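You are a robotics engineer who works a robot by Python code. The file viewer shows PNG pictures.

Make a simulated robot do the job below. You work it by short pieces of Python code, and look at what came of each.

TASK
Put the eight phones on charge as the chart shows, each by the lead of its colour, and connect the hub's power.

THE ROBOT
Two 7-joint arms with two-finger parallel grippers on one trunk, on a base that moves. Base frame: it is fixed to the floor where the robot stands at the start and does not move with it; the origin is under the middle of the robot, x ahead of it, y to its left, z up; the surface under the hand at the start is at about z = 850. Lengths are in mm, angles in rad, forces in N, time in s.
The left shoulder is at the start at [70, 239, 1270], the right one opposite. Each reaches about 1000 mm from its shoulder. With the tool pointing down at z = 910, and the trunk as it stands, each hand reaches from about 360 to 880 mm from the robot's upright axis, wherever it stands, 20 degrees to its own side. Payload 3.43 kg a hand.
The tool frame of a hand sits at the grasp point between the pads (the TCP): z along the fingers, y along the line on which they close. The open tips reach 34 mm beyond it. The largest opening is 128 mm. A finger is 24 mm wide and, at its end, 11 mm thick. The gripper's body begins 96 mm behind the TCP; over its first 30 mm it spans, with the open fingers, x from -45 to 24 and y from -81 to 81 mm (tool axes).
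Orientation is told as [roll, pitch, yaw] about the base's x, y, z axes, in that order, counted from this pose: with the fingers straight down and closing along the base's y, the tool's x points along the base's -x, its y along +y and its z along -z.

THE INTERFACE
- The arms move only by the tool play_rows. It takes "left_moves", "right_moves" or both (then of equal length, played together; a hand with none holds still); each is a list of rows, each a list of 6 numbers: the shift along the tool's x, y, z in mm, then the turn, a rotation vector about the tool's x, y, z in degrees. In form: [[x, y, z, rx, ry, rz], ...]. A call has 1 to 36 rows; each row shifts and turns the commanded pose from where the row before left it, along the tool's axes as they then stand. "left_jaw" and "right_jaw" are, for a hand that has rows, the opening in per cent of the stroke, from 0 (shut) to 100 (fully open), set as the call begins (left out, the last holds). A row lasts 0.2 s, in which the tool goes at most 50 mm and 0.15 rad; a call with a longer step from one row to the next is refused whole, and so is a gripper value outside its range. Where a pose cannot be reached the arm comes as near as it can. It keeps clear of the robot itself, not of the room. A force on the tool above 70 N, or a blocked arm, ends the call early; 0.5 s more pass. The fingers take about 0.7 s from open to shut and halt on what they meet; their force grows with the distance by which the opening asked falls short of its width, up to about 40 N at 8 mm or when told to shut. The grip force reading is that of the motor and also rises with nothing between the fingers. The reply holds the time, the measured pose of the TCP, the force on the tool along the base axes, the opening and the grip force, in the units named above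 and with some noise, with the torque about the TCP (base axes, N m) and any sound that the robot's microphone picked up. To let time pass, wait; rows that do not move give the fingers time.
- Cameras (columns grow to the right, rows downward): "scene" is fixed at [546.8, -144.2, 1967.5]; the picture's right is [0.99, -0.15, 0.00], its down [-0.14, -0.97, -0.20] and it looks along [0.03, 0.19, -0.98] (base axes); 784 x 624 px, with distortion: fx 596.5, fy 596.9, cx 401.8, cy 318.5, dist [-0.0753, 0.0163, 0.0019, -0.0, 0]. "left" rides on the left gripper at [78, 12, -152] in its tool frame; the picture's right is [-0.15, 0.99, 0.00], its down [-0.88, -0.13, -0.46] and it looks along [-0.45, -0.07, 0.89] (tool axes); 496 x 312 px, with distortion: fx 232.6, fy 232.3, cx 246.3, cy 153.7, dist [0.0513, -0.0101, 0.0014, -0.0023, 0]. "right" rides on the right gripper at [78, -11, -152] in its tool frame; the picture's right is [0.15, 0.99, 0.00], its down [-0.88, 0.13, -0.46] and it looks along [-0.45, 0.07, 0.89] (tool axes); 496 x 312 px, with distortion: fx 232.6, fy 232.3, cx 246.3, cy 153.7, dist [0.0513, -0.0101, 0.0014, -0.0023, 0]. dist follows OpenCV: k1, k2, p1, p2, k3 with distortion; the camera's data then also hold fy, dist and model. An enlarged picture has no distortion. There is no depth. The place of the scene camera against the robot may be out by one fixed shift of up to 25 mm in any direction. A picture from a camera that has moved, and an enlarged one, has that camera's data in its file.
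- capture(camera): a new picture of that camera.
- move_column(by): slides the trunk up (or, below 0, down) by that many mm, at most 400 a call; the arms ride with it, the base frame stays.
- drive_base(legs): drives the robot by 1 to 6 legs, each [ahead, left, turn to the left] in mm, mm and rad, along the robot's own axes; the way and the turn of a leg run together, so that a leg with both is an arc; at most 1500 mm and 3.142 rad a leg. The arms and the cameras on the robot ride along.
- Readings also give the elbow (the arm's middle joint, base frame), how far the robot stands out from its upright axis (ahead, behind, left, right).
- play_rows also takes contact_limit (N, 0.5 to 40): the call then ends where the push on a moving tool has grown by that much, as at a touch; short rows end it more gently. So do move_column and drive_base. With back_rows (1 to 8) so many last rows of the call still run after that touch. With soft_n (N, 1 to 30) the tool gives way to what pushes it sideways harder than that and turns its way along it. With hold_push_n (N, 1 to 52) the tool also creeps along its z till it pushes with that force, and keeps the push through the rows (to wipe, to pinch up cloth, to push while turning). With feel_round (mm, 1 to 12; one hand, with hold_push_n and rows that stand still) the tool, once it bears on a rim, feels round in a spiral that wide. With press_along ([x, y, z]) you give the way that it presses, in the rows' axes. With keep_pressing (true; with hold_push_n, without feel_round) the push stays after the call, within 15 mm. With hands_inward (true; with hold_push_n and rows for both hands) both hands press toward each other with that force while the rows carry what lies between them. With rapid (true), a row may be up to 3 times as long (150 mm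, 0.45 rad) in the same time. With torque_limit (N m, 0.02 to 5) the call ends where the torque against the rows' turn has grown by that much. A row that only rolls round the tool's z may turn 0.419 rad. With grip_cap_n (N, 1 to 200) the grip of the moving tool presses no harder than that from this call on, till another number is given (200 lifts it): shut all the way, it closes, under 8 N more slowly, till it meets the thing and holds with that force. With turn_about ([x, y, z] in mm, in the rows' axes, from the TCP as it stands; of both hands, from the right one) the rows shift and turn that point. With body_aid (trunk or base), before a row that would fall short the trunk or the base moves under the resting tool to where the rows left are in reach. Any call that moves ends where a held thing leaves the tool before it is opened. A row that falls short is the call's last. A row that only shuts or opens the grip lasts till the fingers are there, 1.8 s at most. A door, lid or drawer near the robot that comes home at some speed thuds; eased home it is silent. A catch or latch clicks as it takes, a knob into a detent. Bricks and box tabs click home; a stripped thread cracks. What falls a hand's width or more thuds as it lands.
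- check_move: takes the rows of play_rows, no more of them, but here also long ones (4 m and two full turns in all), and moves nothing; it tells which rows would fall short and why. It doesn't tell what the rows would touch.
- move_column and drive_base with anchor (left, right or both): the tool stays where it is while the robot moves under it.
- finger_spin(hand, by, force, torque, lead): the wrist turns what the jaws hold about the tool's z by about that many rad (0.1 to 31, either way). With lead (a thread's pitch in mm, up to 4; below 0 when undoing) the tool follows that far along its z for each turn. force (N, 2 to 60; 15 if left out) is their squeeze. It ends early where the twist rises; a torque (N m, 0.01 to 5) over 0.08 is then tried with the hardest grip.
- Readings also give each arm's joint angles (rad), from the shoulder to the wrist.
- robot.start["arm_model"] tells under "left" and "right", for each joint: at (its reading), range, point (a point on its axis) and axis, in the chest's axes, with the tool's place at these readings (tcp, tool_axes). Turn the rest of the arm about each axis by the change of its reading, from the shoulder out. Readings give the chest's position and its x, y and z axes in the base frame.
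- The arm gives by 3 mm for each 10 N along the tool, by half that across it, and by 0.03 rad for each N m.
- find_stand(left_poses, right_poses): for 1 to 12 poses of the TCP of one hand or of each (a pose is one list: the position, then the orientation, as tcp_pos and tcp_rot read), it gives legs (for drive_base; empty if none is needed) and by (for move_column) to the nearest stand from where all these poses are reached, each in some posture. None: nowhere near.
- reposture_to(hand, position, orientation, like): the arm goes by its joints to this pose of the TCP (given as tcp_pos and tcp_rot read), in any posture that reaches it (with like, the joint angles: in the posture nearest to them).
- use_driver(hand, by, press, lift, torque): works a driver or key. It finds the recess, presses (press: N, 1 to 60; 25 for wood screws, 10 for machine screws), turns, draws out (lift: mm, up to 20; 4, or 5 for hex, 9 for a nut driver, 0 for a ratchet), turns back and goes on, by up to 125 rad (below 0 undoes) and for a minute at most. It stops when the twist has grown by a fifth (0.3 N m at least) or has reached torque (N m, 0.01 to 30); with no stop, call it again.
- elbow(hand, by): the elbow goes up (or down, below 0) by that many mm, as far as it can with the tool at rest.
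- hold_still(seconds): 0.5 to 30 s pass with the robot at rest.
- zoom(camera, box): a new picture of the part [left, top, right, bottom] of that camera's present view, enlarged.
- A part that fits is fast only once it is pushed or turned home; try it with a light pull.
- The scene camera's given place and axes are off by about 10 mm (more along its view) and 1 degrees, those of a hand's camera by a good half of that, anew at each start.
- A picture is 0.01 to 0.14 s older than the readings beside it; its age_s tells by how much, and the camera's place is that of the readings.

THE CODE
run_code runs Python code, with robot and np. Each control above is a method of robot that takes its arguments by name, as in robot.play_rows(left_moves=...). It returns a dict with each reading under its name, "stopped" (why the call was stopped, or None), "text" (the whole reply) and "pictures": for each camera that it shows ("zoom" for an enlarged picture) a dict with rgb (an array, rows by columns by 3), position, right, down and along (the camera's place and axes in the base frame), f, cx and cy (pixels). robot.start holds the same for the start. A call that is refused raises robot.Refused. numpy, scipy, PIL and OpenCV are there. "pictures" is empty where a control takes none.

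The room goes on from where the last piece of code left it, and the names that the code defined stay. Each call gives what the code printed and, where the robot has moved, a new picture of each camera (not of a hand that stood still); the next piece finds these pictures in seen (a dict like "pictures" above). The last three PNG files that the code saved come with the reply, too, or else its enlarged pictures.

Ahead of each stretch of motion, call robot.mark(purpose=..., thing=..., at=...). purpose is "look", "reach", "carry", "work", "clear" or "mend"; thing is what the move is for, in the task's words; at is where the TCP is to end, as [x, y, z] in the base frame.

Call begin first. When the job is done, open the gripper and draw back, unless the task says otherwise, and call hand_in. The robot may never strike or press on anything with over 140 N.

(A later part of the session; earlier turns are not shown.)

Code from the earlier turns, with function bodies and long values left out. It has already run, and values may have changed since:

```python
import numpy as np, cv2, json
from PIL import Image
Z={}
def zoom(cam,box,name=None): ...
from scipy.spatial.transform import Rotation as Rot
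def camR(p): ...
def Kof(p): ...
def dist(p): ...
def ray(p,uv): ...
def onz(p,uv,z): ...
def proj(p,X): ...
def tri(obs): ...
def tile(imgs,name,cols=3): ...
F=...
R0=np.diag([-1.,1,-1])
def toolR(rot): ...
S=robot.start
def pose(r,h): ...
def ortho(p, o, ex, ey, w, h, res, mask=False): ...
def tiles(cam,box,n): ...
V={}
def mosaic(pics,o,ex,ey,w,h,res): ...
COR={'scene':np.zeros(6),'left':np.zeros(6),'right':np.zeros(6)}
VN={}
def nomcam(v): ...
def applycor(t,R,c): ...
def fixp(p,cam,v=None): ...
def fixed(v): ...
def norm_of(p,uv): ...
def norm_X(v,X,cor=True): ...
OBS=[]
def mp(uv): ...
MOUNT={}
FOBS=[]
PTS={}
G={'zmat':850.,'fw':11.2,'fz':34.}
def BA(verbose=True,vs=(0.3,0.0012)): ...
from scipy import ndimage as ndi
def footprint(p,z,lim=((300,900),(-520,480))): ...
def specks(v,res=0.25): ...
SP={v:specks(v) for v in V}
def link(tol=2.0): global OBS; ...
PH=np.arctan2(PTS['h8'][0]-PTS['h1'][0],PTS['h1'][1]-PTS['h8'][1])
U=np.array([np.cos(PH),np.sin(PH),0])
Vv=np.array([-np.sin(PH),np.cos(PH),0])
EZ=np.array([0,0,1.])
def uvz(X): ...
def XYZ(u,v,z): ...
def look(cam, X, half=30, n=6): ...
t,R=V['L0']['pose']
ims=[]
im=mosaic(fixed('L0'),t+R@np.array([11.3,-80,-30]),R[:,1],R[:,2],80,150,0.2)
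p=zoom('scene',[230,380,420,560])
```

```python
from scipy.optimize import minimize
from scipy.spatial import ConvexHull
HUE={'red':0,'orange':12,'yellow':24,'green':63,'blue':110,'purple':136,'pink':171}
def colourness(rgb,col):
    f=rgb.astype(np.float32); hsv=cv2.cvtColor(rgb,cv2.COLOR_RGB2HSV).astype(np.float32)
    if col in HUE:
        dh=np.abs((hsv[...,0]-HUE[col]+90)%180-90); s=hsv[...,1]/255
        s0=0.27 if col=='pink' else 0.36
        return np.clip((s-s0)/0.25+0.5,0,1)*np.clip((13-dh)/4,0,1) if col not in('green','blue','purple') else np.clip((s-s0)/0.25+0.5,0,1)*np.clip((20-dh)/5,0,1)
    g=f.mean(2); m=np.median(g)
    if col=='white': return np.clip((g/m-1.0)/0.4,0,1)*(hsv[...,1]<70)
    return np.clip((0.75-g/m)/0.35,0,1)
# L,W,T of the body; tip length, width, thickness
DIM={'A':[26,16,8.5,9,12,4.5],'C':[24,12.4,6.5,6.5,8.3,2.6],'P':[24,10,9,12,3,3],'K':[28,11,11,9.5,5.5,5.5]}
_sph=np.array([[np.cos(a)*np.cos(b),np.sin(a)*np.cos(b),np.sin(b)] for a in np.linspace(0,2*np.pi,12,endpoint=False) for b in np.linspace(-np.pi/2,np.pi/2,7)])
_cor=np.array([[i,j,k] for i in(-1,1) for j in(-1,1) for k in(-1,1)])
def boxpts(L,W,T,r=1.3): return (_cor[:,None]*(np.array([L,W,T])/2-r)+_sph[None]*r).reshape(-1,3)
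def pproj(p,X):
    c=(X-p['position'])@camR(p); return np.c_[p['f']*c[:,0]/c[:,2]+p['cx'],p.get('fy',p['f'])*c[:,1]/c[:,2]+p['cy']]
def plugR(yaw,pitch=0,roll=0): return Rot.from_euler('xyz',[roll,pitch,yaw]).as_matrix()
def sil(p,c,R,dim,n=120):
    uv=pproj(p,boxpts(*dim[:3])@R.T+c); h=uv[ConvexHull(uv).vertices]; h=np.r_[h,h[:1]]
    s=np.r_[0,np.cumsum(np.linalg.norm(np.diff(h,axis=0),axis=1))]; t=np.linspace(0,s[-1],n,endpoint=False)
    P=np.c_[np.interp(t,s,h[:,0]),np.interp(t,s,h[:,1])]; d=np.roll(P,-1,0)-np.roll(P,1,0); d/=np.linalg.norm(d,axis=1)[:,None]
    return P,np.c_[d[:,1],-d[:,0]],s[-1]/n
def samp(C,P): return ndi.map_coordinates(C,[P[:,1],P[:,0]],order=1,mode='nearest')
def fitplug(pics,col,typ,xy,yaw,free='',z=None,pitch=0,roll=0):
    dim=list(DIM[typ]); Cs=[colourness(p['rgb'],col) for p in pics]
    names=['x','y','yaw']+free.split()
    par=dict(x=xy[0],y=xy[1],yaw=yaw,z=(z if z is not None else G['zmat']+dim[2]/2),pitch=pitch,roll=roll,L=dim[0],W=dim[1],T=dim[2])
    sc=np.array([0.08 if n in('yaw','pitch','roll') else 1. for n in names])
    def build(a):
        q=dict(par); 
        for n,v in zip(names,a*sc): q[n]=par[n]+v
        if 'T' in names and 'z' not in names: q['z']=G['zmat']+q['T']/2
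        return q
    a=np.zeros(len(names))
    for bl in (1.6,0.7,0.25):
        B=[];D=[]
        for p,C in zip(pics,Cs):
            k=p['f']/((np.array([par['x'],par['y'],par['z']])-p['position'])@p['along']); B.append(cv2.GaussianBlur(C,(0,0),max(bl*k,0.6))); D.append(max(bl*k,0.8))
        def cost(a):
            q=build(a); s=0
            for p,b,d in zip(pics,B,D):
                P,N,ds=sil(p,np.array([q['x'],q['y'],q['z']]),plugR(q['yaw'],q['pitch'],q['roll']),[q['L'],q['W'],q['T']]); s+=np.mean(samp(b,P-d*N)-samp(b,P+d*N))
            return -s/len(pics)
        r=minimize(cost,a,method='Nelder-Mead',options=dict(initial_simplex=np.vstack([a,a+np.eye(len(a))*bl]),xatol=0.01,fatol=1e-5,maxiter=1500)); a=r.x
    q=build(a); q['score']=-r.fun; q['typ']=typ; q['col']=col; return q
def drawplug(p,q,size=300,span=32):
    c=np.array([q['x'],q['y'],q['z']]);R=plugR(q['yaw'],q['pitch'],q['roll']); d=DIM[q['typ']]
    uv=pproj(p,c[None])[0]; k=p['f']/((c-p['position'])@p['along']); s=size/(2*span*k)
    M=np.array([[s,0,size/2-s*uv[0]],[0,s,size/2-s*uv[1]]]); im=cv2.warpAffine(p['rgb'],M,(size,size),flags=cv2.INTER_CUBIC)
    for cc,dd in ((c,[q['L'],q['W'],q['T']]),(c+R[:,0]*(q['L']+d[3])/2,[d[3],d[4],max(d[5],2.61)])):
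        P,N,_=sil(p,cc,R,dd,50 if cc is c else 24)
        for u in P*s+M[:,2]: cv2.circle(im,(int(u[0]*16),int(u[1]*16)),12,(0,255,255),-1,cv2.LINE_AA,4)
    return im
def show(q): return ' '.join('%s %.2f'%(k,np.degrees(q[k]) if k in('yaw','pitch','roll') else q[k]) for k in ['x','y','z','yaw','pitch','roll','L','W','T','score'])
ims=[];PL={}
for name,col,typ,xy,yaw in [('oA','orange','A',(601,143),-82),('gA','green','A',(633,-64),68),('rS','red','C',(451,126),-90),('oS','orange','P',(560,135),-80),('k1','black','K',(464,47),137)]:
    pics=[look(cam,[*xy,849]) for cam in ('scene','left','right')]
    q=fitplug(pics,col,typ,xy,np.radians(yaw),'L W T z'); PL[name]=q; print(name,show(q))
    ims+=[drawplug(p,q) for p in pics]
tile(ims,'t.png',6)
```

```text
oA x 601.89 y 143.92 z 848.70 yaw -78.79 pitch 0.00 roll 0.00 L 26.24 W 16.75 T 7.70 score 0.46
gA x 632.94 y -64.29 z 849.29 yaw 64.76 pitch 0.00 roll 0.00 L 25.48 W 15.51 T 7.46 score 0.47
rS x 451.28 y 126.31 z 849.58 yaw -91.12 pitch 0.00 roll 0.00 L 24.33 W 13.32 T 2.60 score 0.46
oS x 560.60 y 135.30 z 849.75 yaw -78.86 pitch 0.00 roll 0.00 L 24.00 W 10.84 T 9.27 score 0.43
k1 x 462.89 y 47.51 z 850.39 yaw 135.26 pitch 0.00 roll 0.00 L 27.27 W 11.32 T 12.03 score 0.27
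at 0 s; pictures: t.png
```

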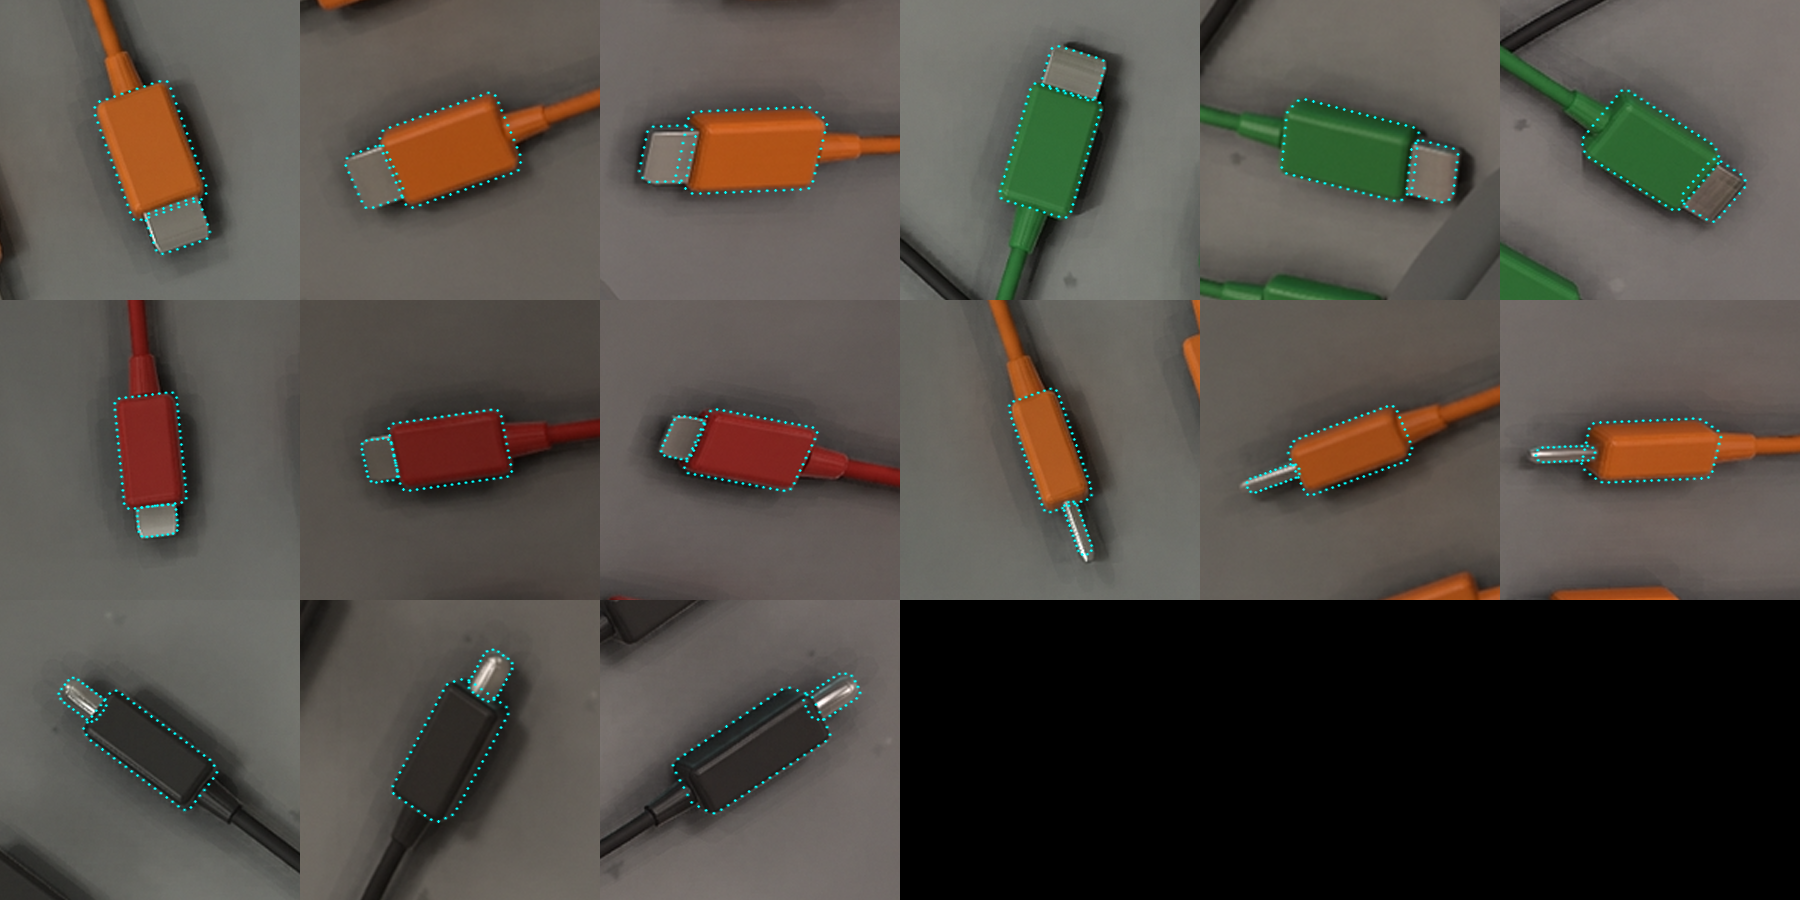

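```python
DIM['A']=[26,16,8,9,12,4.5];DIM['C']=[24,12.5,7,6.5,8.3,2.6];DIM['P']=[24,10,10,12,3,3];DIM['K']=[28,11.5,11.5,9.5,5.5,5.5]
LAST=dict(S)
YAW={'left':0.,'right':0.}   # unwrapped yaw of each hand
def Rof(yaw,tilt=0,roll=0): return Rot.from_euler('xyz',[roll,-tilt,yaw]).as_matrix()@R0   # tilt>0: tips lead, wrist leans back
def state(h):
    t=np.array(LAST[h+'_tcp_pos'],float); r=LAST[h+'_tcp_rot']
    y=r[2]+2*np.pi*np.round((YAW[h]-r[2])/(2*np.pi)); return np.r_[t,y,-r[1],r[0]]
def W(p,yaw,tilt=0,roll=0): return np.r_[p,yaw,tilt,roll]
def rows_of(Q):
    rows=[]
    for a,b in zip(Q[:-1],Q[1:]):
        Ra,Rb=Rof(*a[3:]),Rof(*b[3:])
        rows.append([float(v) for v in np.r_[Ra.T@(b[:3]-a[:3]),np.degrees(Rot.from_matrix(Ra.T@Rb).as_rotvec())]])
    return rows
def curve(pts,blend=40):
    pts=[np.array(p,float) for p in pts]; out=[pts[0]]
    m=lambda d:max(np.linalg.norm(d[:3]),np.linalg.norm(d[3:])*100,1e-6)
    for i in range(1,len(pts)-1):
        a,b,c=pts[i-1],pts[i],pts[i+1]; bl=blend[i-1] if np.ndim(blend) else blend
        p0=b+(a-b)*min(0.5,bl/m(a-b)); p1=b+(c-b)*min(0.5,bl/m(c-b))
        out+=list(np.linspace(out[-1],p0,30)[1:])
        out+=[(1-t)**2*p0+2*t*(1-t)*b+t*t*p1 for t in np.linspace(0,1,30)[1:]]
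    out+=list(np.linspace(out[-1],pts[-1],30)[1:]); return np.array(out)
def timed(C,v=40,w=0.14,n=None,ease=2.0):
    d=np.diff(C,axis=0); ds=np.maximum(np.linalg.norm(d[:,:3],axis=1)/v,np.linalg.norm(d[:,3:],axis=1)/w)+1e-9
    s=np.r_[0,np.cumsum(ds)]; L=s[-1]
    if n is None: n=max(1,int(np.ceil(L+min(ease,L))))
    k=np.arange(n)+0.5; vel=np.minimum(1,np.minimum(k,n-k)/max(ease,1e-3)); t=np.r_[0,np.cumsum(vel)]; t*=L/t[-1]
    return np.array([np.interp(t,s,C[:,j]) for j in range(6)]).T
def chk(h,wps):
    Q=[state(h)]
    for w in wps:
        n=max(1,int(np.ceil(abs(w[3]-Q[-1][3])/1.0))); Q+=list(np.linspace(Q[-1],w,n+1)[1:])
    r=robot.check_move(**{h+'_moves':rows_of(Q)}); return r['text']
d2r=np.radians
HV=lambda n: 127.9-42.1*(n-1)
def sock(v,z,u): return XYZ(u-14,v,z+30)
print('L oA',chk('left',[W([602,144,879],d2r(-79)),W(sock(HV(4),887,723),PH)]))
print('L p8',chk('left',[W([632,55,879],d2r(35)),W(sock(HV(8),887,723),PH)]))
print('L gA',chk('left',[W([633,-64,879],d2r(65)),W(sock(HV(2),887,723),PH)]))
print('L yA',chk('left',[W([378,290,879],d2r(-188)),W(sock(HV(5),887,723),PH)]))
print('L pA',chk('left',[W([426,211,879],d2r(-152)),W(sock(HV(7),887,723),PH)]))
print('L k1',chk('left',[W([463,47,879],d2r(-225)),W(sock(-215,887,723),PH)]))
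print('R k2',chk('right',[W([433,18,879],d2r(-225)),W(sock(-384,887,723),PH)]))
print('R bA',chk('right',[W([735,-294,879],d2r(-60)),W(sock(HV(1),887,723),PH)]))
print('R vA',chk('right',[W([518,-232,879],d2r(-180)),W(sock(HV(6),887,723),PH)]))
print('R wA',chk('right',[W([632,55,879],d2r(35)),W(sock(HV(8),887,723),PH)]))
print('R gA',chk('right',[W([633,-64,879],d2r(65)),W(sock(HV(2),887,723),PH)]))
print('R vP',chk('right',[W(sock(-422,976,738),PH)]))
print('L rP',chk('left',[W(sock(196,976,738),PH)]))
```

```text
L oA every row is in reach
L p8 every row is in reach
L gA every row is in reach
L yA every row is in reach
L pA every row is in reach
L k1 every row is in reach
R k2 every row is in reach
R bA right hand would fall short: row 4 (row 4: joint 2 at its end (1 is at the shoulder); short by 78.0 mm and 0.175 rad; no clear posture reaches the last pose from here; it does with the base 71.0 mm ahead and 71.0 to the left; it does with the tool turned by [0.436, -0.279, 0.0] rad about the base axes; with body_aid the robot looks for a place from which the rows are in reach)
R vA every row is in reach
R wA every row is in reach
R gA right hand would fall short: row 2, 3 (row 2: joint 7 at its end (1 is at the shoulder); short by 16.0 mm and 0.052 rad; no clear posture reaches the last pose from here; it does with the base 100.0 mm ahead and 0.0 to the left; it does with the tool turned by [0.436, -0.279, 0.0] rad about the base axes; with body_aid the robot looks for a place from which the rows are in reach)
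R vP every row is in reach
L rP every row is in reach
at 0 s; pictures: scene
```

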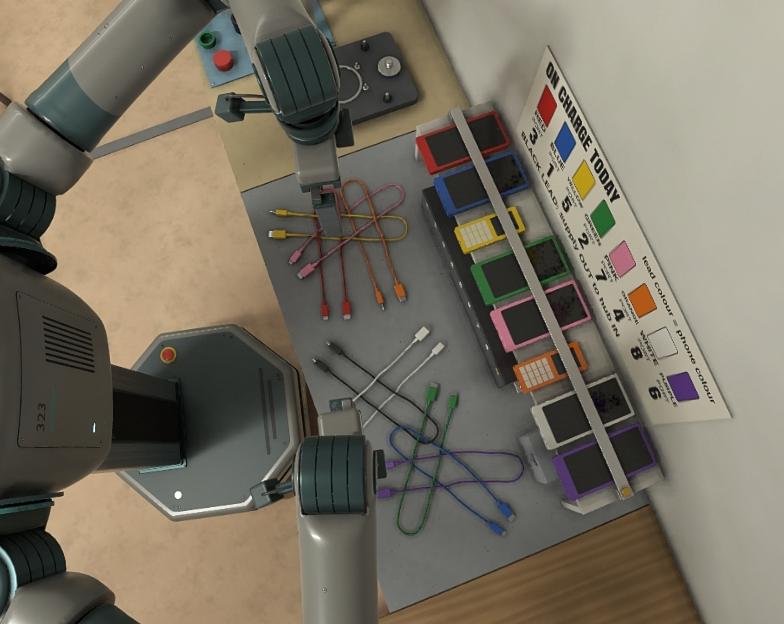

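```python
LOG=[]
def brief(r,h):
    s='t %.1f stop %s | pos %s rot %s F %s M %s gap %.1f grip %.1f'%(r['time_s'],r['stopped'],r[h+'_tcp_pos'],r[h+'_tcp_rot'],r[h+'_force'],r[h+'_moment'],r[h+'_finger_gap'],r[h+'_grip_force'])
    known=('time_s','left_','right_','trunk travel','robot x','stands out','chest ')
    ex=[l for l in r['text'].split('\n') if l.strip() and not l.startswith(known)]
    ex+=[l for l in r['text'].split('\n') if l.startswith(h+'_') and ('mean' in l)]
    print(s,'|',' / '.join(ex))
def play(h,Q,gap=None,extra=None,**kw):
    global LAST
    rows=rows_of(Q) if not isinstance(Q,list) else Q
    if extra: rows=rows+extra
    a={h+'_moves':rows}
    if gap is not None: a[h+'_jaw']=float(gap)/1.28
    r=robot.play_rows(**a,**kw); LAST=r; LOG.append((h,rows,gap,kw,{k:v for k,v in r.items() if k!='pictures'}))
    if not isinstance(Q,list): YAW[h]=Q[-1][3]
    brief(r,h)
    if not isinstance(Q,list): e=state(h)-Q[-1]; print('   err',e[:3],np.degrees(e[3:]))
    return r
def go(h,wps,gap=None,v=40,w=0.14,blend=40,ease=2.0,start=None,**kw):
    Q=timed(curve([state(h) if start is None else start]+list(wps),blend),v,w,ease=ease)
    return play(h,Q,gap,**kw)
def mark(p,t,at): robot.mark(purpose=p,thing=t,at=[round(float(a),1) for a in at[:3]])
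q=PL['oA']
def grasp_pose(q,back=None,dz=0.7):
    # finger's front edge 3 mm behind the front of the plug's body
    if back is None: back=11.5+3-DIM[q['typ']][0]/2
    d=np.array([np.cos(q['yaw']),np.sin(q['yaw']),0])
    return W(np.array([q['x'],q['y'],G['zmat']+34+dz])-back*d,q['yaw'])
g=grasp_pose(q); print(g)
mark('reach','orange lead, hub plug',g)
r=go('left',[g+[0,0,120,0,0,0],g+[0,0,35,0,0,0]],gap=32,blend=70)
print(r['text'])
```

```text
[601.6  145.39 879.29  -1.38   0.     0.  ]
t 4.2 stop None | pos [603.1, 142.4, 916.5] rot [0.006, 0.001, -1.369] F [0.1, 0.3, -0.2] M [-0.01, 0.04, -0.01] gap 32.1 grip 0.1 | left joints allow a turn about the tool's z of: [2.793, -3.316]
   err [ 1.5  -2.99  2.21] [ 0.36 -0.06  0.34]
time_s: 4.2
left_tcp_pos: [603.1, 142.4, 916.5]
left_tcp_rot: [0.006, 0.001, -1.369]
left_force: [0.1, 0.3, -0.2]
left_moment: [-0.01, 0.04, -0.01]
left_finger_gap: 32.1
left_grip_force: 0.1
left_joint angles: [1.34, 0.562, -1.552, 1.738, 1.353, -1.501, -0.188]
left_elbow: [439.0, 441.4, 1185.1]
right_tcp_pos: [495.1, -166.6, 1169.0]
right_tcp_rot: [0.0, 0.002, 0.0]
right_force: [0.5, 0.1, -0.1]
right_moment: [0.02, 0.0, 0.02]
right_finger_gap: 127.8
right_grip_force: 0.1
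right_joint angles: [1.672, 0.679, -1.292, 2.089, -1.328, 1.826, -1.688]
right_elbow: [420.5, -485.0, 1315.3]
left joints allow a turn about the tool's z of: [2.793, -3.316]
trunk travel left (down, up): [-750.0, 190.0]
robot x, y, heading: [-3.8, -3.6, -0.0]
stands out: [671.0, 299.0, 509.0, 561.0]
chest position: [4.5, 0.2, 1271.2]
chest axes: [[1.0, 0.0, -0.0044], [0.0, 1.0, 0.0001], [0.0044, -0.0001, 1.0]]
at 4 s; pictures: scene, left
```

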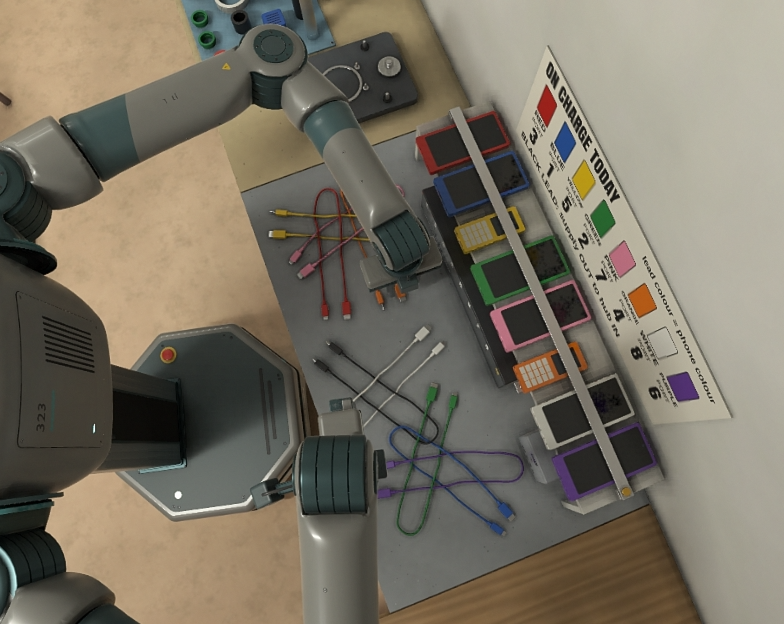

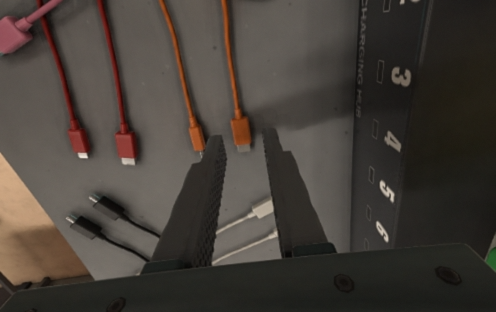

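```python
def addview(name,h,box=(0,0,496,250),n=3):
    V[name]=dict(cam=h,pics=tiles(h,list(box),n),pose=pose(LAST,h))
    t,R=V[name]['pose']; tc,Rc=nomcam(name)
    print('mount diff',R.T@(tc-t)-MOUNT[h][0],np.degrees(Rot.from_matrix(MOUNT[h][1].T@R.T@Rc).as_rotvec()))
    SP[name]=specks(name); print(len(SP[name]),'specks')
addview('L1','left')
link(2.5); r1=BA(False); link(1.2); r1=BA()
print('L1 obs',sum(o[0]=='L1' for o in OBS))
ims=[]
for v in ['L0','L1','R0']:
    ims.append(mosaic(fixed(v),uvz(PTS['h1'])[0]*U+0*Vv+887*EZ,-Vv,-EZ,320,24,0.2))
Image.fromarray(np.vstack(ims)).save('t.png')
p=look('left',[602,144,849],half=30); q=fitplug([p],'orange','A',(602,144),d2r(-79)); print(show(q))
tile([drawplug(p,q,500),p['rgb']],'t2.png',2)
for k in F:
    if k in PTS: print(k,uvz(PTS[k]))
```

```text
mount diff [1.63 0.12 0.49] [-0.02  0.04 -0.04]
15 specks
linked 79
linked 79
scene [ 14.77  -2.7  -15.92] [ 0.52  0.04 -0.25] sd [1.4  0.97 1.  ] [0.05 0.07 0.08]
left [ 2.02 -9.28  8.12] [-0.28  0.27  0.06] sd [0.28 0.34 0.6 ] [0.06 0.06 0.08]
right [-2.52 -1.39 -5.5 ] [-0.4   0.14 -0.16] sd [0.34 0.39 0.63] [0.08 0.08 0.08]
{'zmat': 846.56, 'fw': 11.31, 'fz': 33.98} [0.74 0.14 0.5 ]
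n 275 median 0.26972709386384836 >3: 0 finger [-0.01  0.15 -0.03  0.08  0.21  0.99  0.15 -0.89  0.15 -0.48 -0.47  0.4  -0.27 -0.55 -1.14  0.56]
L0 [-0.35 -0.03 -0.32] [-0.02  0.02 -0.04]
L1 [ 0.27 -0.09  0.34] [ 0.03 -0.03  0.04]
R0 [ 0.39  0.02 -0.06] [-0.01  0.09 -0.  ]
L1 obs 15
x 600.63 y 143.30 z 850.56 yaw -78.54 pitch 0.00 roll 0.00 L 26.00 W 16.00 T 8.00 score 0.37
h8 [ 721.68 -166.1   888.99]
h7 [ 721.84 -124.34  888.32]
h1 [721.49 127.58 888.84]
h2 [721.81  85.91 888.46]
IN [ 721.73 -214.27  888.35]
OUT [ 721.52 -382.25  888.88]
blue [736.8  107.84 977.97]
yellow [736.7   19.84 978.1 ]
green [736.98 -68.2  977.08]
pink [ 736.8  -156.45  977.74]
at 4 s; pictures: t.png, t2.png
```

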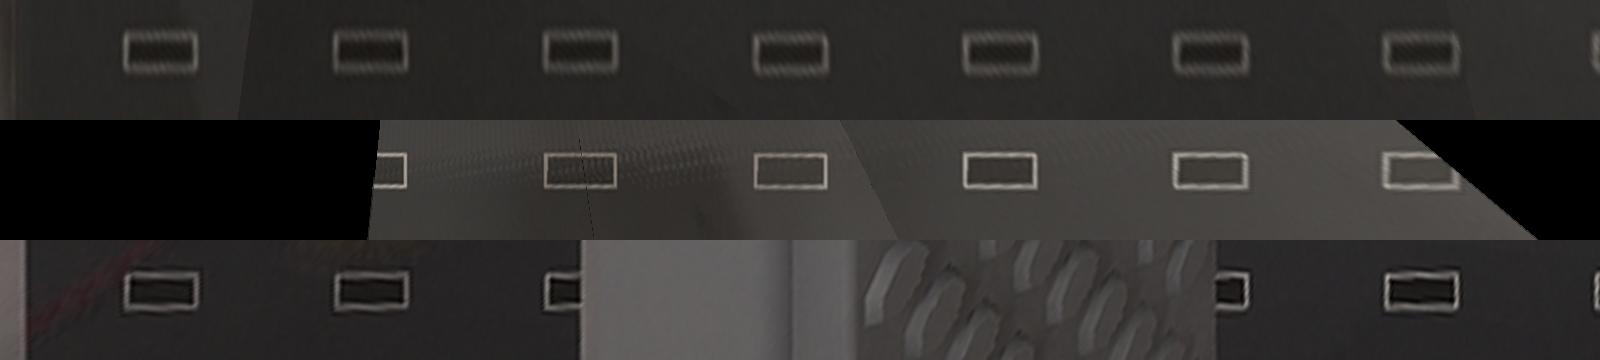

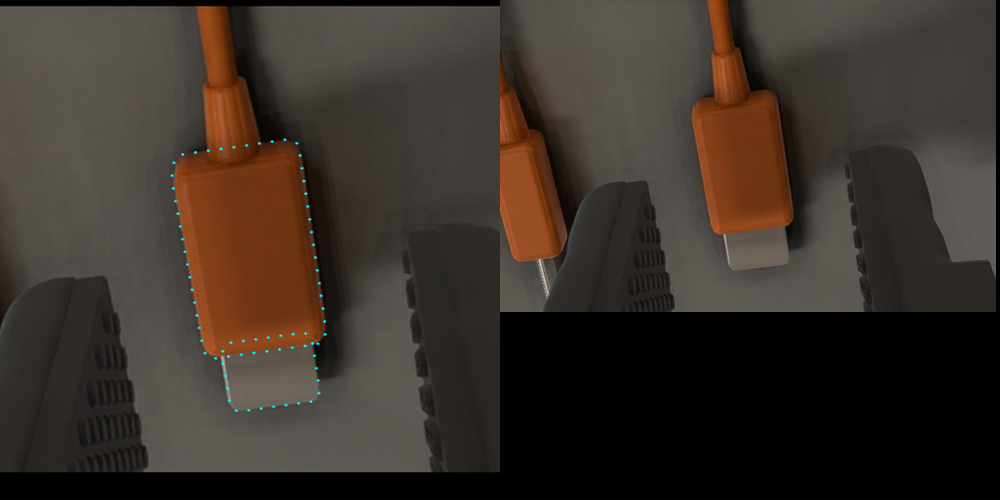

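```python
for h in('left','right'):
    p=robot.capture(camera=h)['pictures'][h]; t,R=pose(LAST,h)
    print(h,p['position'],S['pictures'][h]['position'],'in tool',R.T@(p['position']-t))
def fk(h,r):
    m=S['arm_model'][h]; T=np.eye(4)
    for a,a0,pt,ax in zip(r[h+'_joint angles'],m['at'],m['point'],m['axis']):
        ax=np.array(ax)/np.linalg.norm(ax);Rj=Rot.from_rotvec(ax*(a-a0)).as_matrix(); Tj=np.eye(4);Tj[:3,:3]=Rj;Tj[:3,3]=np.array(pt)-Rj@pt; T=T@Tj
    C=np.array(r['chest axes']).T
    return np.array(r['chest position'])+C@(T@np.r_[m['tcp'],1])[:3], C@T[:3,:3]@np.array(m['tool_axes']).T
for r in (S,LAST):
    for h in('left','right'):
        t,R=pose(r,h); a,b=fk(h,r); print(h,t-a,np.degrees(Rot.from_matrix(R@b.T).as_rotvec()))
p=zoom('left',[200,110,296,170],'lf3')
Image.fromarray(cv2.resize(p['rgb'],None,fx=3,fy=3,interpolation=cv2.INTER_CUBIC)).save('t.png')
```

```text
left [ 597.3  220.6 1067.4] [ 434.2  228.6 1392.3] in tool [  77.93   10.9  -150.76]
right [ 419.2 -177.6 1320.8] [ 418.8 -177.5 1320.6] in tool [  76.2   -11.   -151.65]
left [ 5.11  1.05 -3.13] [0.02 0.27 0.01]
right [ 4.55 -0.35 -2.87] [0.05 0.31 0.02]
left [ 5.52 -0.48 -2.24] [-0.07  0.05  0.07]
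right [ 5.48 -0.18 -3.43] [0.04 0.18 0.08]
at 4 s; pictures: t.png
```

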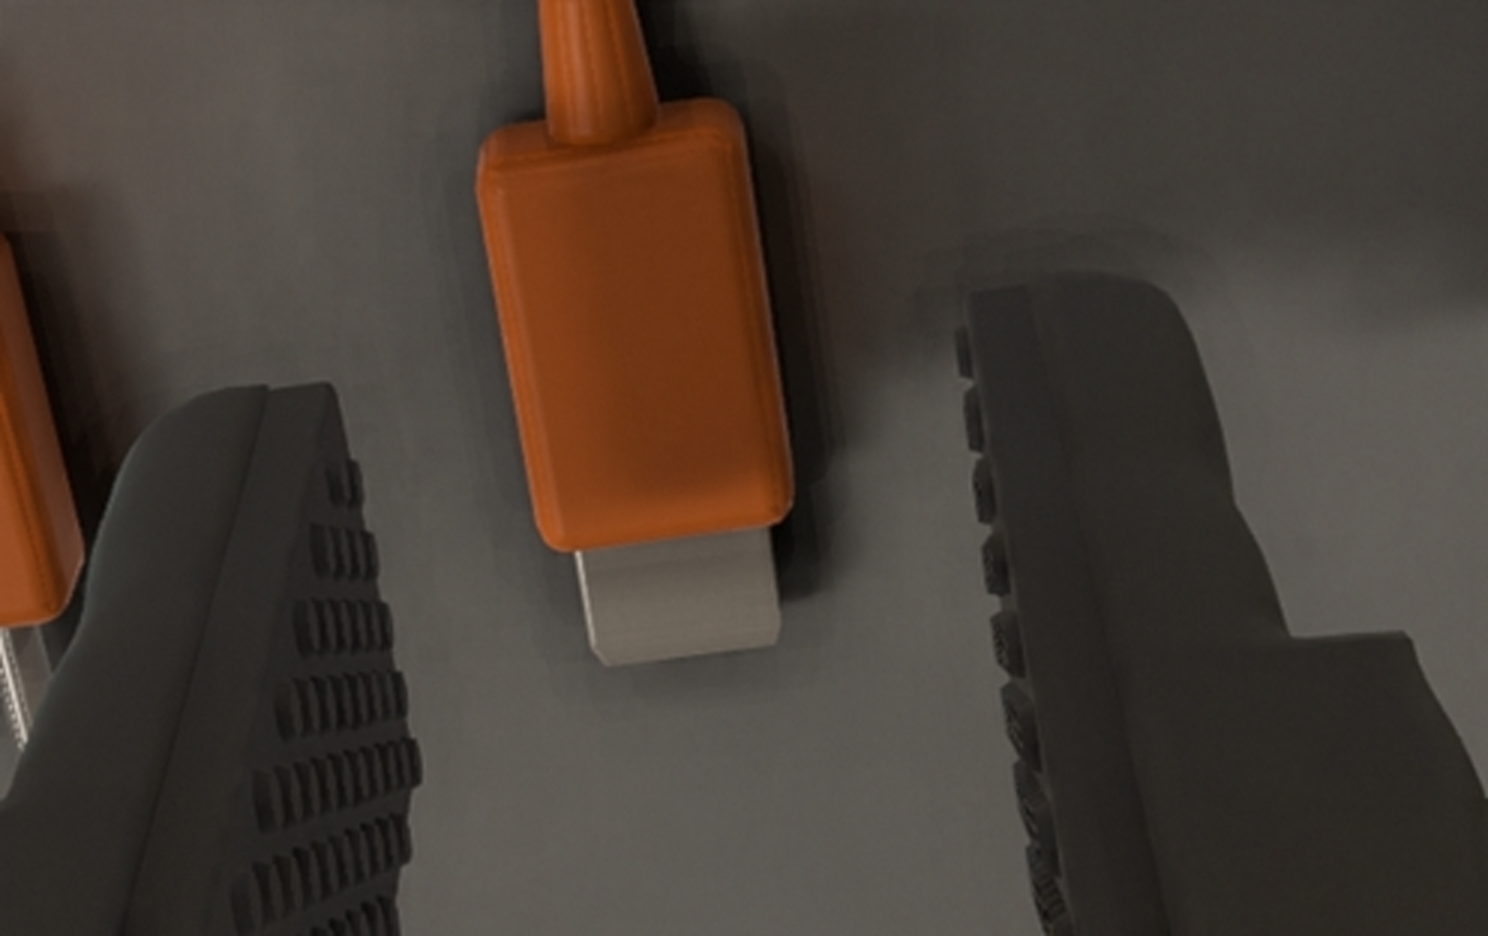

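```python
for uv,sy in(((333,382),-1),((967,292),1)):
    xy=norm_of(Z['lf3'],(np.array(uv)+0.5)/3-0.5); t,R=applycor(*MOUNT['left'],COR['left']); d=R@np.r_[xy,1]; print(t+d*(34-t[2])/d[2])
def findport(p,X,kind='A',rng=3.,res=0.1):
    # centre of a socket's outline in the rectified face; returns point on that plane and score
    w,h={'A':(14.0,6.5),'C':(10.3,4.7),'K':(7.5,7.5),'P':(5.2,5.2)}[kind]
    im,m=ortho(p,X,-Vv,-EZ,w+2*rng+6,h+2*rng+6,res,True)
    if not m.all(): return None
    g=im.astype(np.float32).min(2); nx,ny=int((w+4)/res)|1,int((h+4)/res)|1
    xx,yy=np.meshgrid((np.arange(nx)-nx//2)*res,(np.arange(ny)-ny//2)*res)
    dd=np.hypot(xx,yy)-w/2 if kind in'KP' else np.maximum(np.abs(xx)-w/2,np.abs(yy)-h/2)
    T=np.exp(-(dd/0.45)**2).astype(np.float32)
    c=cv2.matchTemplate(g,T,cv2.TM_CCOEFF_NORMED); y,x=np.unravel_index(c.argmax(),c.shape)
    return X-Vv*((x+nx//2)-(g.shape[1]-1)/2)*res-EZ*((y+ny//2)-(g.shape[0]-1)/2)*res,float(c.max())
def addports(v,names,thr=0.55):
    global OBS
    for k in names:
        kind='K' if k in('IN','OUT') else 'A' if k[0]=='h' else 'P' if k in('yellow','orange') else 'C'
        X=PTS[k]; best=None
        for p in fixed(v):
            r=findport(p,X,kind)
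            if r and (best is None or r[1]>best[1]): best=r+(p['f'],)
        if best and best[1]>thr:
            OBS=[o for o in OBS if not(o[0]==v and o[1]==k)]
            OBS.append((v,k,norm_X(v,best[0]),max(0.35/best[2],0.06/np.linalg.norm(X-nomcam(v)[0]))))
            print(v,k,uvz(best[0]),round(best[1],2))
for n in (3,4,5,6): PTS['h%d'%n]=PTS['h1']+(PTS['h8']-PTS['h1'])*(n-1)/7
HN=['h%d'%n for n in range(1,9)]
for v in V: addports(v,HN+['IN'])
```

```text
[ 11.56 -16.43  34.  ]
[11.62 16.73 34.  ]
S0 h1 [721.49 127.63 889.24] 0.66
S0 h2 [721.81  86.16 887.66] 0.67
S0 h3 [721.54  43.62 889.08] 0.69
S0 h4 [721.57   1.77 888.6 ] 0.7
S0 h5 [721.6  -40.28 888.53] 0.7
S0 h6 [721.62 -82.24 888.25] 0.71
S0 h7 [ 721.84 -124.09  887.12] 0.71
S0 h8 [ 721.68 -166.25  888.19] 0.71
S0 IN [ 721.73 -214.17  887.65] 0.75
L0 h1 [721.49 127.83 888.64] 0.81
L0 h2 [721.81  85.86 888.06] 0.79
L0 h3 [721.54  43.82 888.58] 0.79
L0 h4 [721.57   1.77 888.1 ] 0.79
L0 h5 [721.6  -40.18 888.13] 0.77
L0 h6 [721.62 -82.24 888.45] 0.76
L0 h7 [ 721.84 -124.59  887.62] 0.76
L0 h8 [ 721.68 -166.45  888.09] 0.75
R0 h1 [721.49 127.63 888.74] 0.9
R0 h2 [721.81  85.96 888.36] 0.89
R0 h6 [721.62 -82.24 888.65] 0.59
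R0 h7 [ 721.84 -124.19  888.32] 0.9
R0 h8 [ 721.68 -166.35  888.59] 0.91
R0 IN [ 721.73 -214.37  888.45] 0.89
L1 h3 [721.54  43.82 888.78] 0.92
L1 h4 [721.57   1.77 888.6 ] 0.94
L1 h5 [721.6  -40.18 888.63] 0.96
L1 h6 [721.62 -82.34 888.55] 0.95
at 4 s; pictures: none, as the robot has not moved
```

```python
FOBS=[(h,sx,sy,64.4,xy,s) for h,sx,sy,g,xy,s in FOBS]
for uv,sy in(((333,382),-1),((967,292),1)): FOBS.append(('left',1,sy,16.55,norm_of(Z['lf3'],(np.array(uv)+0.5)/3-0.5),1/1200))
link(1.2); r1=BA(vs=(0.6,0.001))
for k in HN+['IN','OUT','blue','yellow','green','pink']: print(k,uvz(PTS[k]))
p=look('left',[602,144,849],half=30); q=fitplug([p],'orange','A',(601,144),d2r(-79)); print(show(q))
def camtool(h):
    # the tool's place as the camera's stated place gives it
    p=robot.capture(camera=h)['pictures'][h]; R=camR(p);U_,_,W_=np.linalg.svd(R); R=U_@W_@MOUNT[h][1].T
    return np.array(p['position'])-R@MOUNT[h][0],R
print(camtool('left')[0],state('left'))
```

```text
linked 79
scene [ 14.71  -2.37 -17.71] [ 0.54  0.04 -0.23] sd [1.32 0.96 1.37] [0.05 0.06 0.09]
left [ 1.95 -9.12  6.9 ] [-0.29  0.27  0.08] sd [0.22 0.31 0.62] [0.05 0.06 0.08]
right [-2.86 -1.33 -6.85] [-0.4   0.2  -0.14] sd [0.34 0.38 0.68] [0.07 0.07 0.09]
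{'zmat': 847.4, 'fw': 11.45, 'fz': 33.99} [0.91 0.12 0.5 ]
n 288 median 0.23991323831570285 >3: 0 finger [-0.09 -0.43  0.03 -0.15  0.72  0.19  0.63 -1.29  0.22 -0.65 -0.42  0.59  0.24 -0.7  -0.76  0.71  0.66  0.09 -1.15  0.61]
L0 [-0.43  0.04 -0.6 ] [-0.02  0.04 -0.03]
L1 [ 0.26 -0.06  0.65] [ 0.01 -0.05  0.04]
R0 [0.61 0.1  0.01] [-0.01  0.03 -0.  ]
h1 [721.61 128.03 889.4 ]
h2 [721.63  86.01 889.36]
h3 [721.6   43.88 889.35]
h4 [721.51   1.84 889.36]
h5 [721.56 -40.23 889.29]
h6 [721.5  -82.28 889.45]
h7 [ 721.46 -124.32  889.38]
h8 [ 721.48 -166.38  889.42]
IN [ 721.4  -214.4   889.53]
OUT [ 721.32 -382.5   889.75]
blue [736.78 107.95 978.95]
yellow [736.65  19.84 979.13]
green [736.89 -68.28 978.11]
pink [ 736.68 -156.6   978.77]
x 600.54 y 143.49 z 851.40 yaw -78.48 pitch 0.00 roll 0.00 L 26.00 W 16.00 T 8.00 score 0.36
[603.01 143.99 916.04] [603.1  142.4  916.5   -1.37  -0.     0.01]
at 4 s; pictures: 189_zoom.png
```

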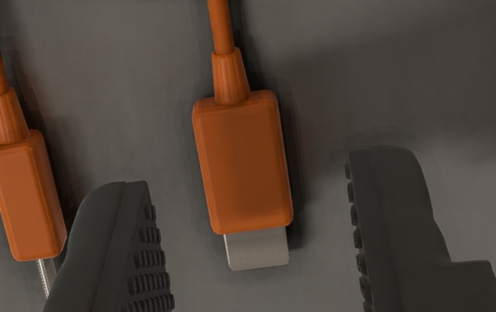

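```python
def state(h):
    t,R=camtool(h); e=Rot.from_matrix(R@R0).as_euler('xyz')
    y=e[2]+2*np.pi*np.round((YAW[h]-e[2])/(2*np.pi)); return np.r_[t,y,-e[1],e[0]]
PL['oA']=q; g=grasp_pose(q,dz=0); s=state('left'); print(s,g)
Q=timed(curve([s,g+[0,0,16,0,0,0],g+[0,0,3,0,0,0]],10),v=5,ease=0.01)
Q=np.vstack([Q]+[g+[0,0,z,0,0,0] for z in np.arange(2.2,-3.5,-0.6)])
r=play('left',Q,gap=28,contact_limit=2.5)
print(state('left'))
```

```text
[603.01 143.99 916.04  -1.37  -0.     0.01] [600.24 144.96 881.4   -1.37   0.     0.  ]
t 7.0 stop stopped in row 12 (left hand): the force on the tool changed by as much as was asked; the commanded pose now lies on the row's line, as far along as the tool got | pos [600.0, 143.9, 884.5] rot [-0.009, -0.004, -1.381] F [-0.3, -0.7, 0.4] M [0.01, 0.0, -0.03] gap 27.8 grip 0.1 | left joints allow a turn about the tool's z of: [2.793, -3.316] / stopped in row 12 (left hand): the force on the tool changed by as much as was asked; the commanded pose now lies on the row's line, as far along as the tool got
   err [-0.87  2.53  5.77] [-0.49  0.1  -0.39]
[599.37 147.49 883.97  -1.38   0.    -0.01]
at 7 s; pictures: scene, left
```

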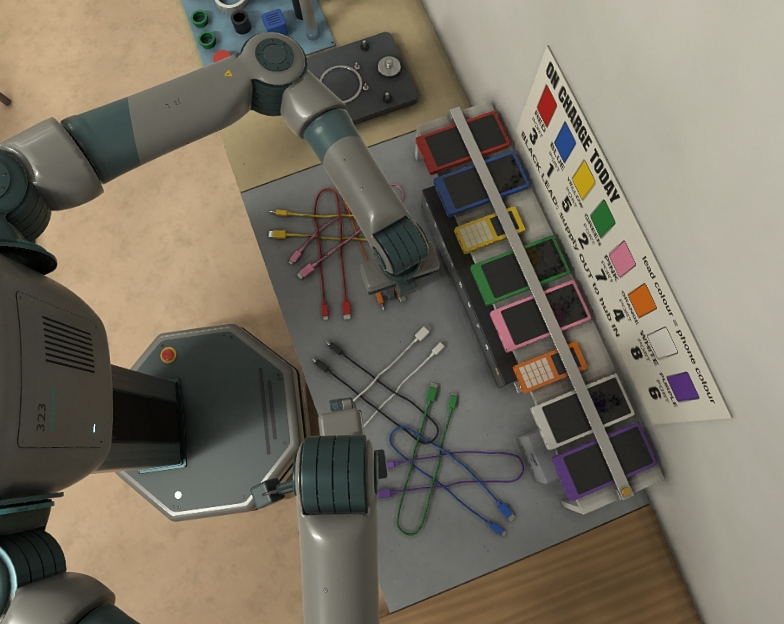

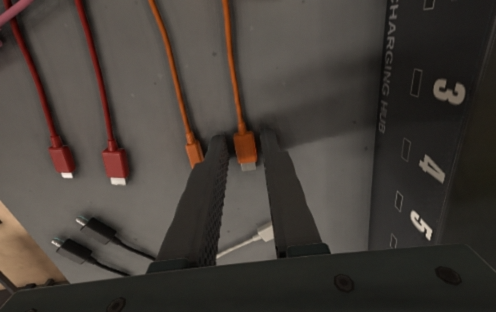

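```python
addview('L2','left')
p=V['L2']['pics'][0]; t,R=pose(LAST,'left'); print(p['position'],p['position']-t, R.T@(p['position']-t))
a,b=fk('left',LAST); print('fk',t-a,np.degrees(Rot.from_matrix(R@b.T).as_rotvec()))
link(4); addports('L2',['h2','h3','h4','h5']); r1=BA(vs=(3,0.01))
print('L2 obs',sum(o[0]=='L2' for o in OBS))
p=look('left',[601,144,852],half=30); q=fitplug([p],'orange','A',(601,144),d2r(-79)); print(show(q))
tile([drawplug(p,q,500),p['rgb']],'t2.png',2)
```

```text
mount diff [ 3.35 -0.49  0.33] [ 0.14  0.17 -0.1 ]
14 specks
[ 596.3  224.9 1035. ] [ -3.7  81.  150.5] [  79.64   10.29 -150.92]
fk [ 5.   -1.23 -3.4 ] [-0.12  0.29 -0.1 ]
linked 80
L2 h4 [721.51   3.49 889.76] 0.94
L2 h5 [721.56 -38.58 889.69] 0.96
scene [ 14.28  -2.81 -15.75] [ 0.55  0.04 -0.23] sd [2.38 1.96 5.22] [0.05 0.08 0.26]
left [ 1.84 -8.59  6.88] [-0.14  0.3   0.05] sd [0.87 0.97 0.66] [0.28 0.25 0.14]
right [-2.04 -0.99 -6.87] [-0.31 -0.02 -0.13] sd [1.6  1.45 0.76] [0.39 0.4  0.16]
{'zmat': 848.47, 'fw': 11.44, 'fz': 33.99} [2.76 0.12 0.5 ]
n 306 median 0.24769371393023826 >3: 1 finger [-0.1  -0.51 -0.07 -0.18  0.62  0.28  0.55 -1.21  0.31 -0.5  -0.24  0.65  0.36 -0.79 -0.53  0.69  0.71  0.03 -1.15  0.64]
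L0 [-0.3  -0.61 -0.44] [-0.18  0.02  0.  ]
L1 [ 0.19 -0.35  0.07] [-0.11 -0.11  0.07]
L2 [0.29 0.93 0.4 ] [-0.17 -0.08  0.02]
R0 [ 0.95 -0.05  0.3 ] [-0.1   0.25 -0.01]
L2 obs 16
x 600.16 y 145.77 z 852.47 yaw -78.08 pitch 0.00 roll 0.00 L 26.00 W 16.00 T 8.00 score 0.36
at 7 s; pictures: t2.png
```

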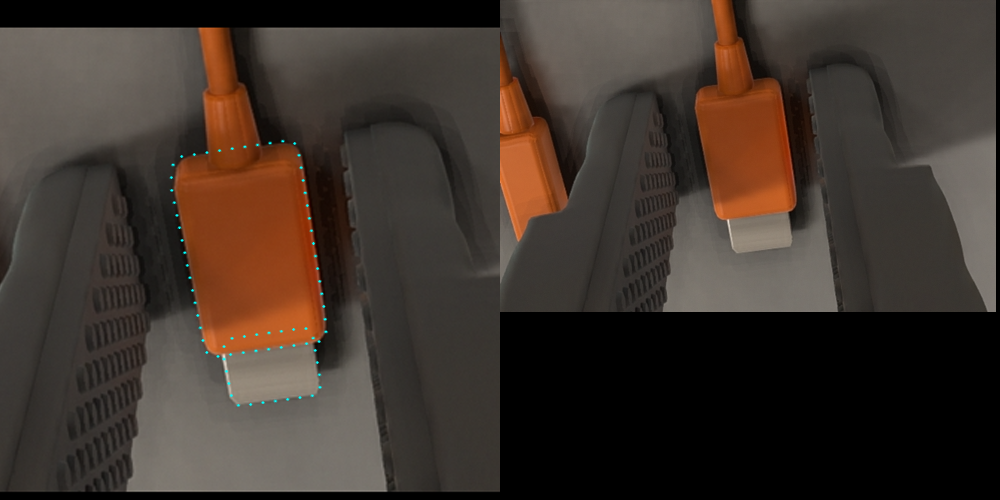

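```python
def nomcam(v):
    if V[v]['cam']=='scene':
        p=V[v]['pics'][0]; U_,_,Wt=np.linalg.svd(camR(p)); return np.array(p['position'],float),U_@Wt
    t,R=V[v]['pose']; m,Rm=MOUNT[V[v]['cam']]; return t+R@m,R@Rm
def fixp(p,cam,v=None):
    if v is not None: t,R=nomcam(v)
    elif cam=='scene': t,R=nomcam('S0')
    else:
        t,R=pose(LAST,cam); m,Rm=MOUNT[cam]; t,R=t+R@m,R@Rm
    t,R=applycor(t,R,COR[cam]+(VN.get(v,0) if v else 0))
    q=dict(p); q['position']=t; q['right'],q['down'],q['along']=R.T; return q
def state(h):
    t=np.array(LAST[h+'_tcp_pos'],float); r=LAST[h+'_tcp_rot']
    y=r[2]+2*np.pi*np.round((YAW[h]-r[2])/(2*np.pi)); return np.r_[t,y,-r[1],r[0]]
r1=BA(vs=(0.5,0.002))
for k in HN+['IN','OUT','blue','yellow','green','pink']: print(k,uvz(PTS[k]))
```

```text
scene [ 14.2   -1.93 -16.45] [ 0.53  0.06 -0.15] sd [1.29 0.93 1.23] [0.04 0.06 0.09]
left [ 1.66 -9.04  6.74] [-0.26  0.34  0.1 ] sd [0.28 0.35 0.6 ] [0.07 0.08 0.09]
right [-2.5  -1.31 -6.98] [-0.4  0.1 -0.1] sd [0.47 0.48 0.66] [0.11 0.11 0.11]
{'zmat': 848.6, 'fw': 11.48, 'fz': 33.99} [0.79 0.12 0.5 ]
n 306 median 0.25354001685891553 >3: 1 finger [ 0.07 -0.38  0.2   0.03  0.6   0.21  0.51 -1.17  0.26 -0.5  -0.29  0.83  0.18 -0.93 -0.78  0.64  0.97  0.15 -1.    0.65]
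L0 [-0.96  0.31 -0.24] [-0.06 -0.07  0.02]
L1 [ 0.35 -0.29  0.31] [ 0.01 -0.12  0.05]
L2 [-0.28 -0.44 -0.22] [ 0.1   0.02 -0.06]
R0 [ 0.37  0.01 -0.06] [-0.01  0.08  0.02]
h1 [721.19 126.77 890.5 ]
h2 [721.15  84.84 890.47]
h3 [721.04  42.77 890.61]
h4 [720.88   0.83 890.64]
h5 [720.88 -41.13 890.54]
h6 [720.77 -83.08 890.59]
h7 [ 720.7  -125.02  890.5 ]
h8 [ 720.66 -166.99  890.54]
IN [ 720.52 -214.9   890.65]
OUT [ 720.21 -382.63  890.87]
blue [736.29 106.72 979.86]
yellow [736.04  18.81 980.05]
green [736.16 -69.12 979.04]
pink [ 735.83 -157.24  979.7 ]
at 7 s; pictures: none, as the robot has not moved
```

```python
r=play('left',[[0,0,0,0,0,0]],gap=0)
print(r['text'][:400])
p=look('left',[601,144,852],half=30); q=fitplug([p],'orange','A',(601,144),d2r(-79)); print(show(q))
t,R=pose(LAST,'left'); print('in tool',R.T@(np.array([q['x'],q['y'],q['z']])-t))
tile([drawplug(p,q,500),p['rgb']],'t2.png',2)
```

```text
t 7.7 stop None | pos [600.1, 144.0, 884.5] rot [-0.009, -0.003, -1.381] F [0.0, -0.2, 0.2] M [-0.02, -0.01, 0.06] gap 14.6 grip 40.0 | left joints allow a turn about the tool's z of: [2.793, -3.316] / left_mean force: [0.45, -0.47, 0.44]
time_s: 7.7
left_tcp_pos: [600.1, 144.0, 884.5]
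left_tcp_rot: [-0.009, -0.003, -1.381]
left_force: [0.0, -0.2, 0.2]
left_mean force: [0.45, -0.47, 0.44]
left_moment: [-0.02, -0.01, 0.06]
left_finger_gap: 14.6
left_grip_force: 40.0
left_joint angles: [1.293, 0.56, -1.564, 1.714, 1.323, -1.464, -0.216]
left_elbow: [435.8, 438.6, 1167.4]
right_tcp_pos: [495.2, -166.6, 1169.0]
right_tcp_rot: [0.0, 0.0
x 598.84 y 141.63 z 852.60 yaw -83.39 pitch 0.00 roll 0.00 L 26.00 W 16.00 T 8.00 score 0.32
in tool [-1.99 -1.4  31.92]
at 8 s; pictures: scene, left, t2.png
```

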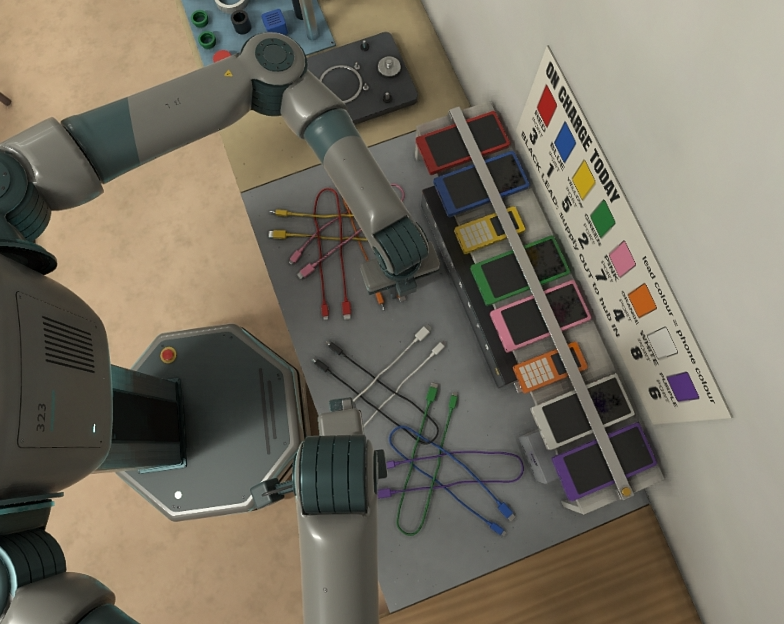

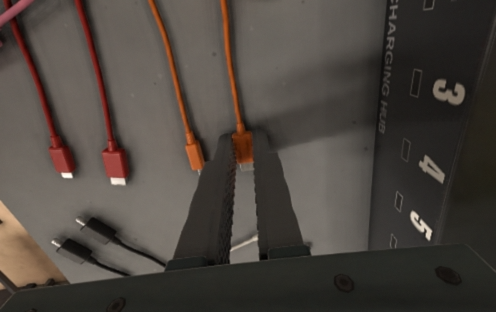

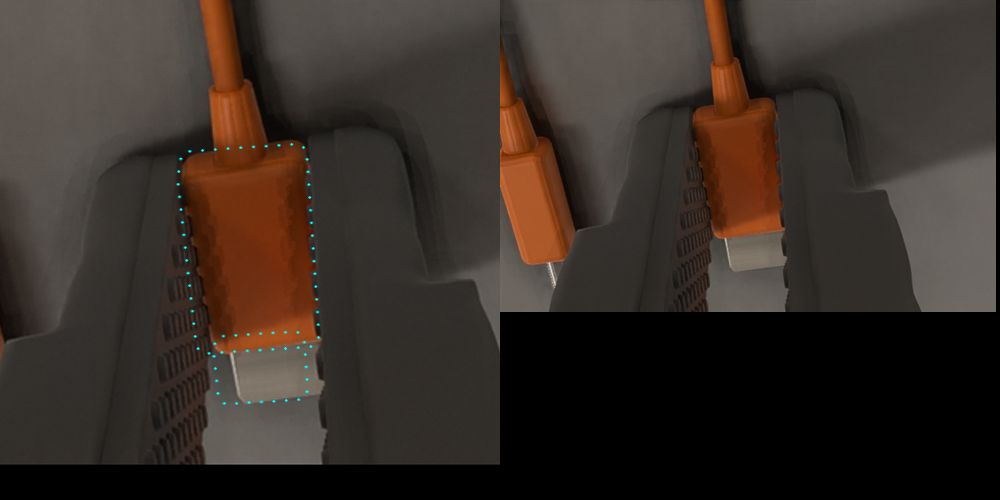

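```python
def setframe():
    global PH,U,Vv
    P=np.array([PTS[k] for k in HN+['IN']]); d=np.linalg.svd(P[:,:2]-P[:,:2].mean(0))[2][0]; d=d*np.sign(d[1])
    PH=np.arctan2(-d[0],d[1]); U=np.array([np.cos(PH),np.sin(PH),0]);Vv=np.array([-np.sin(PH),np.cos(PH),0])
setframe(); print(np.degrees(PH))
HELD={}
INBOX={'left':[208,118,291,170],'right':[200,110,283,162]}
def inhand(h): return fixp(zoom(h,INBOX[h]),h)
def hold(h,col,typ,xc,zc):
    t,R=pose(LAST,h); s=state(h)
    HELD[h]=dict(col=col,typ=typ,c=np.array([xc,0,zc]),tilt=s[4],ref=inhand(h),tip=np.array([xc-DIM[typ][0]/2-DIM[typ][3],0,zc]))
hold('left','orange','A',-2.0,31.9)
def at_socket(h,k,stand,dv=0,dz=0):
    H=HELD[h]; R=Rof(PH,H['tilt']); return W(PTS[k]-stand*U+dv*Vv+dz*EZ-R@H['tip'],PH,H['tilt'])
s=state('left'); e=at_socket('left','h4',7)
mark('carry','orange lead to hub port 4',at_socket('left','h4',-9))
m=at_socket('left','h4',30); up=s.copy(); up[2]+=30
r=go('left',[up,m,e],v=25,w=0.13,blend=[25,20])
```

```text
12.992977413871369
t 11.5 stop None | pos [670.6, 158.3, 921.5] rot [-0.001, -0.004, 0.227] F [0.3, 0.0, -0.9] M [-0.02, -0.01, -0.06] gap 14.5 grip 39.6 | left joints allow a turn about the tool's z of: [4.189, -1.92]
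   err [-1.02  1.04 -0.97] [ 0.01  0.06 -0.06]
at 12 s; pictures: scene, left, 214_zoom.png
```

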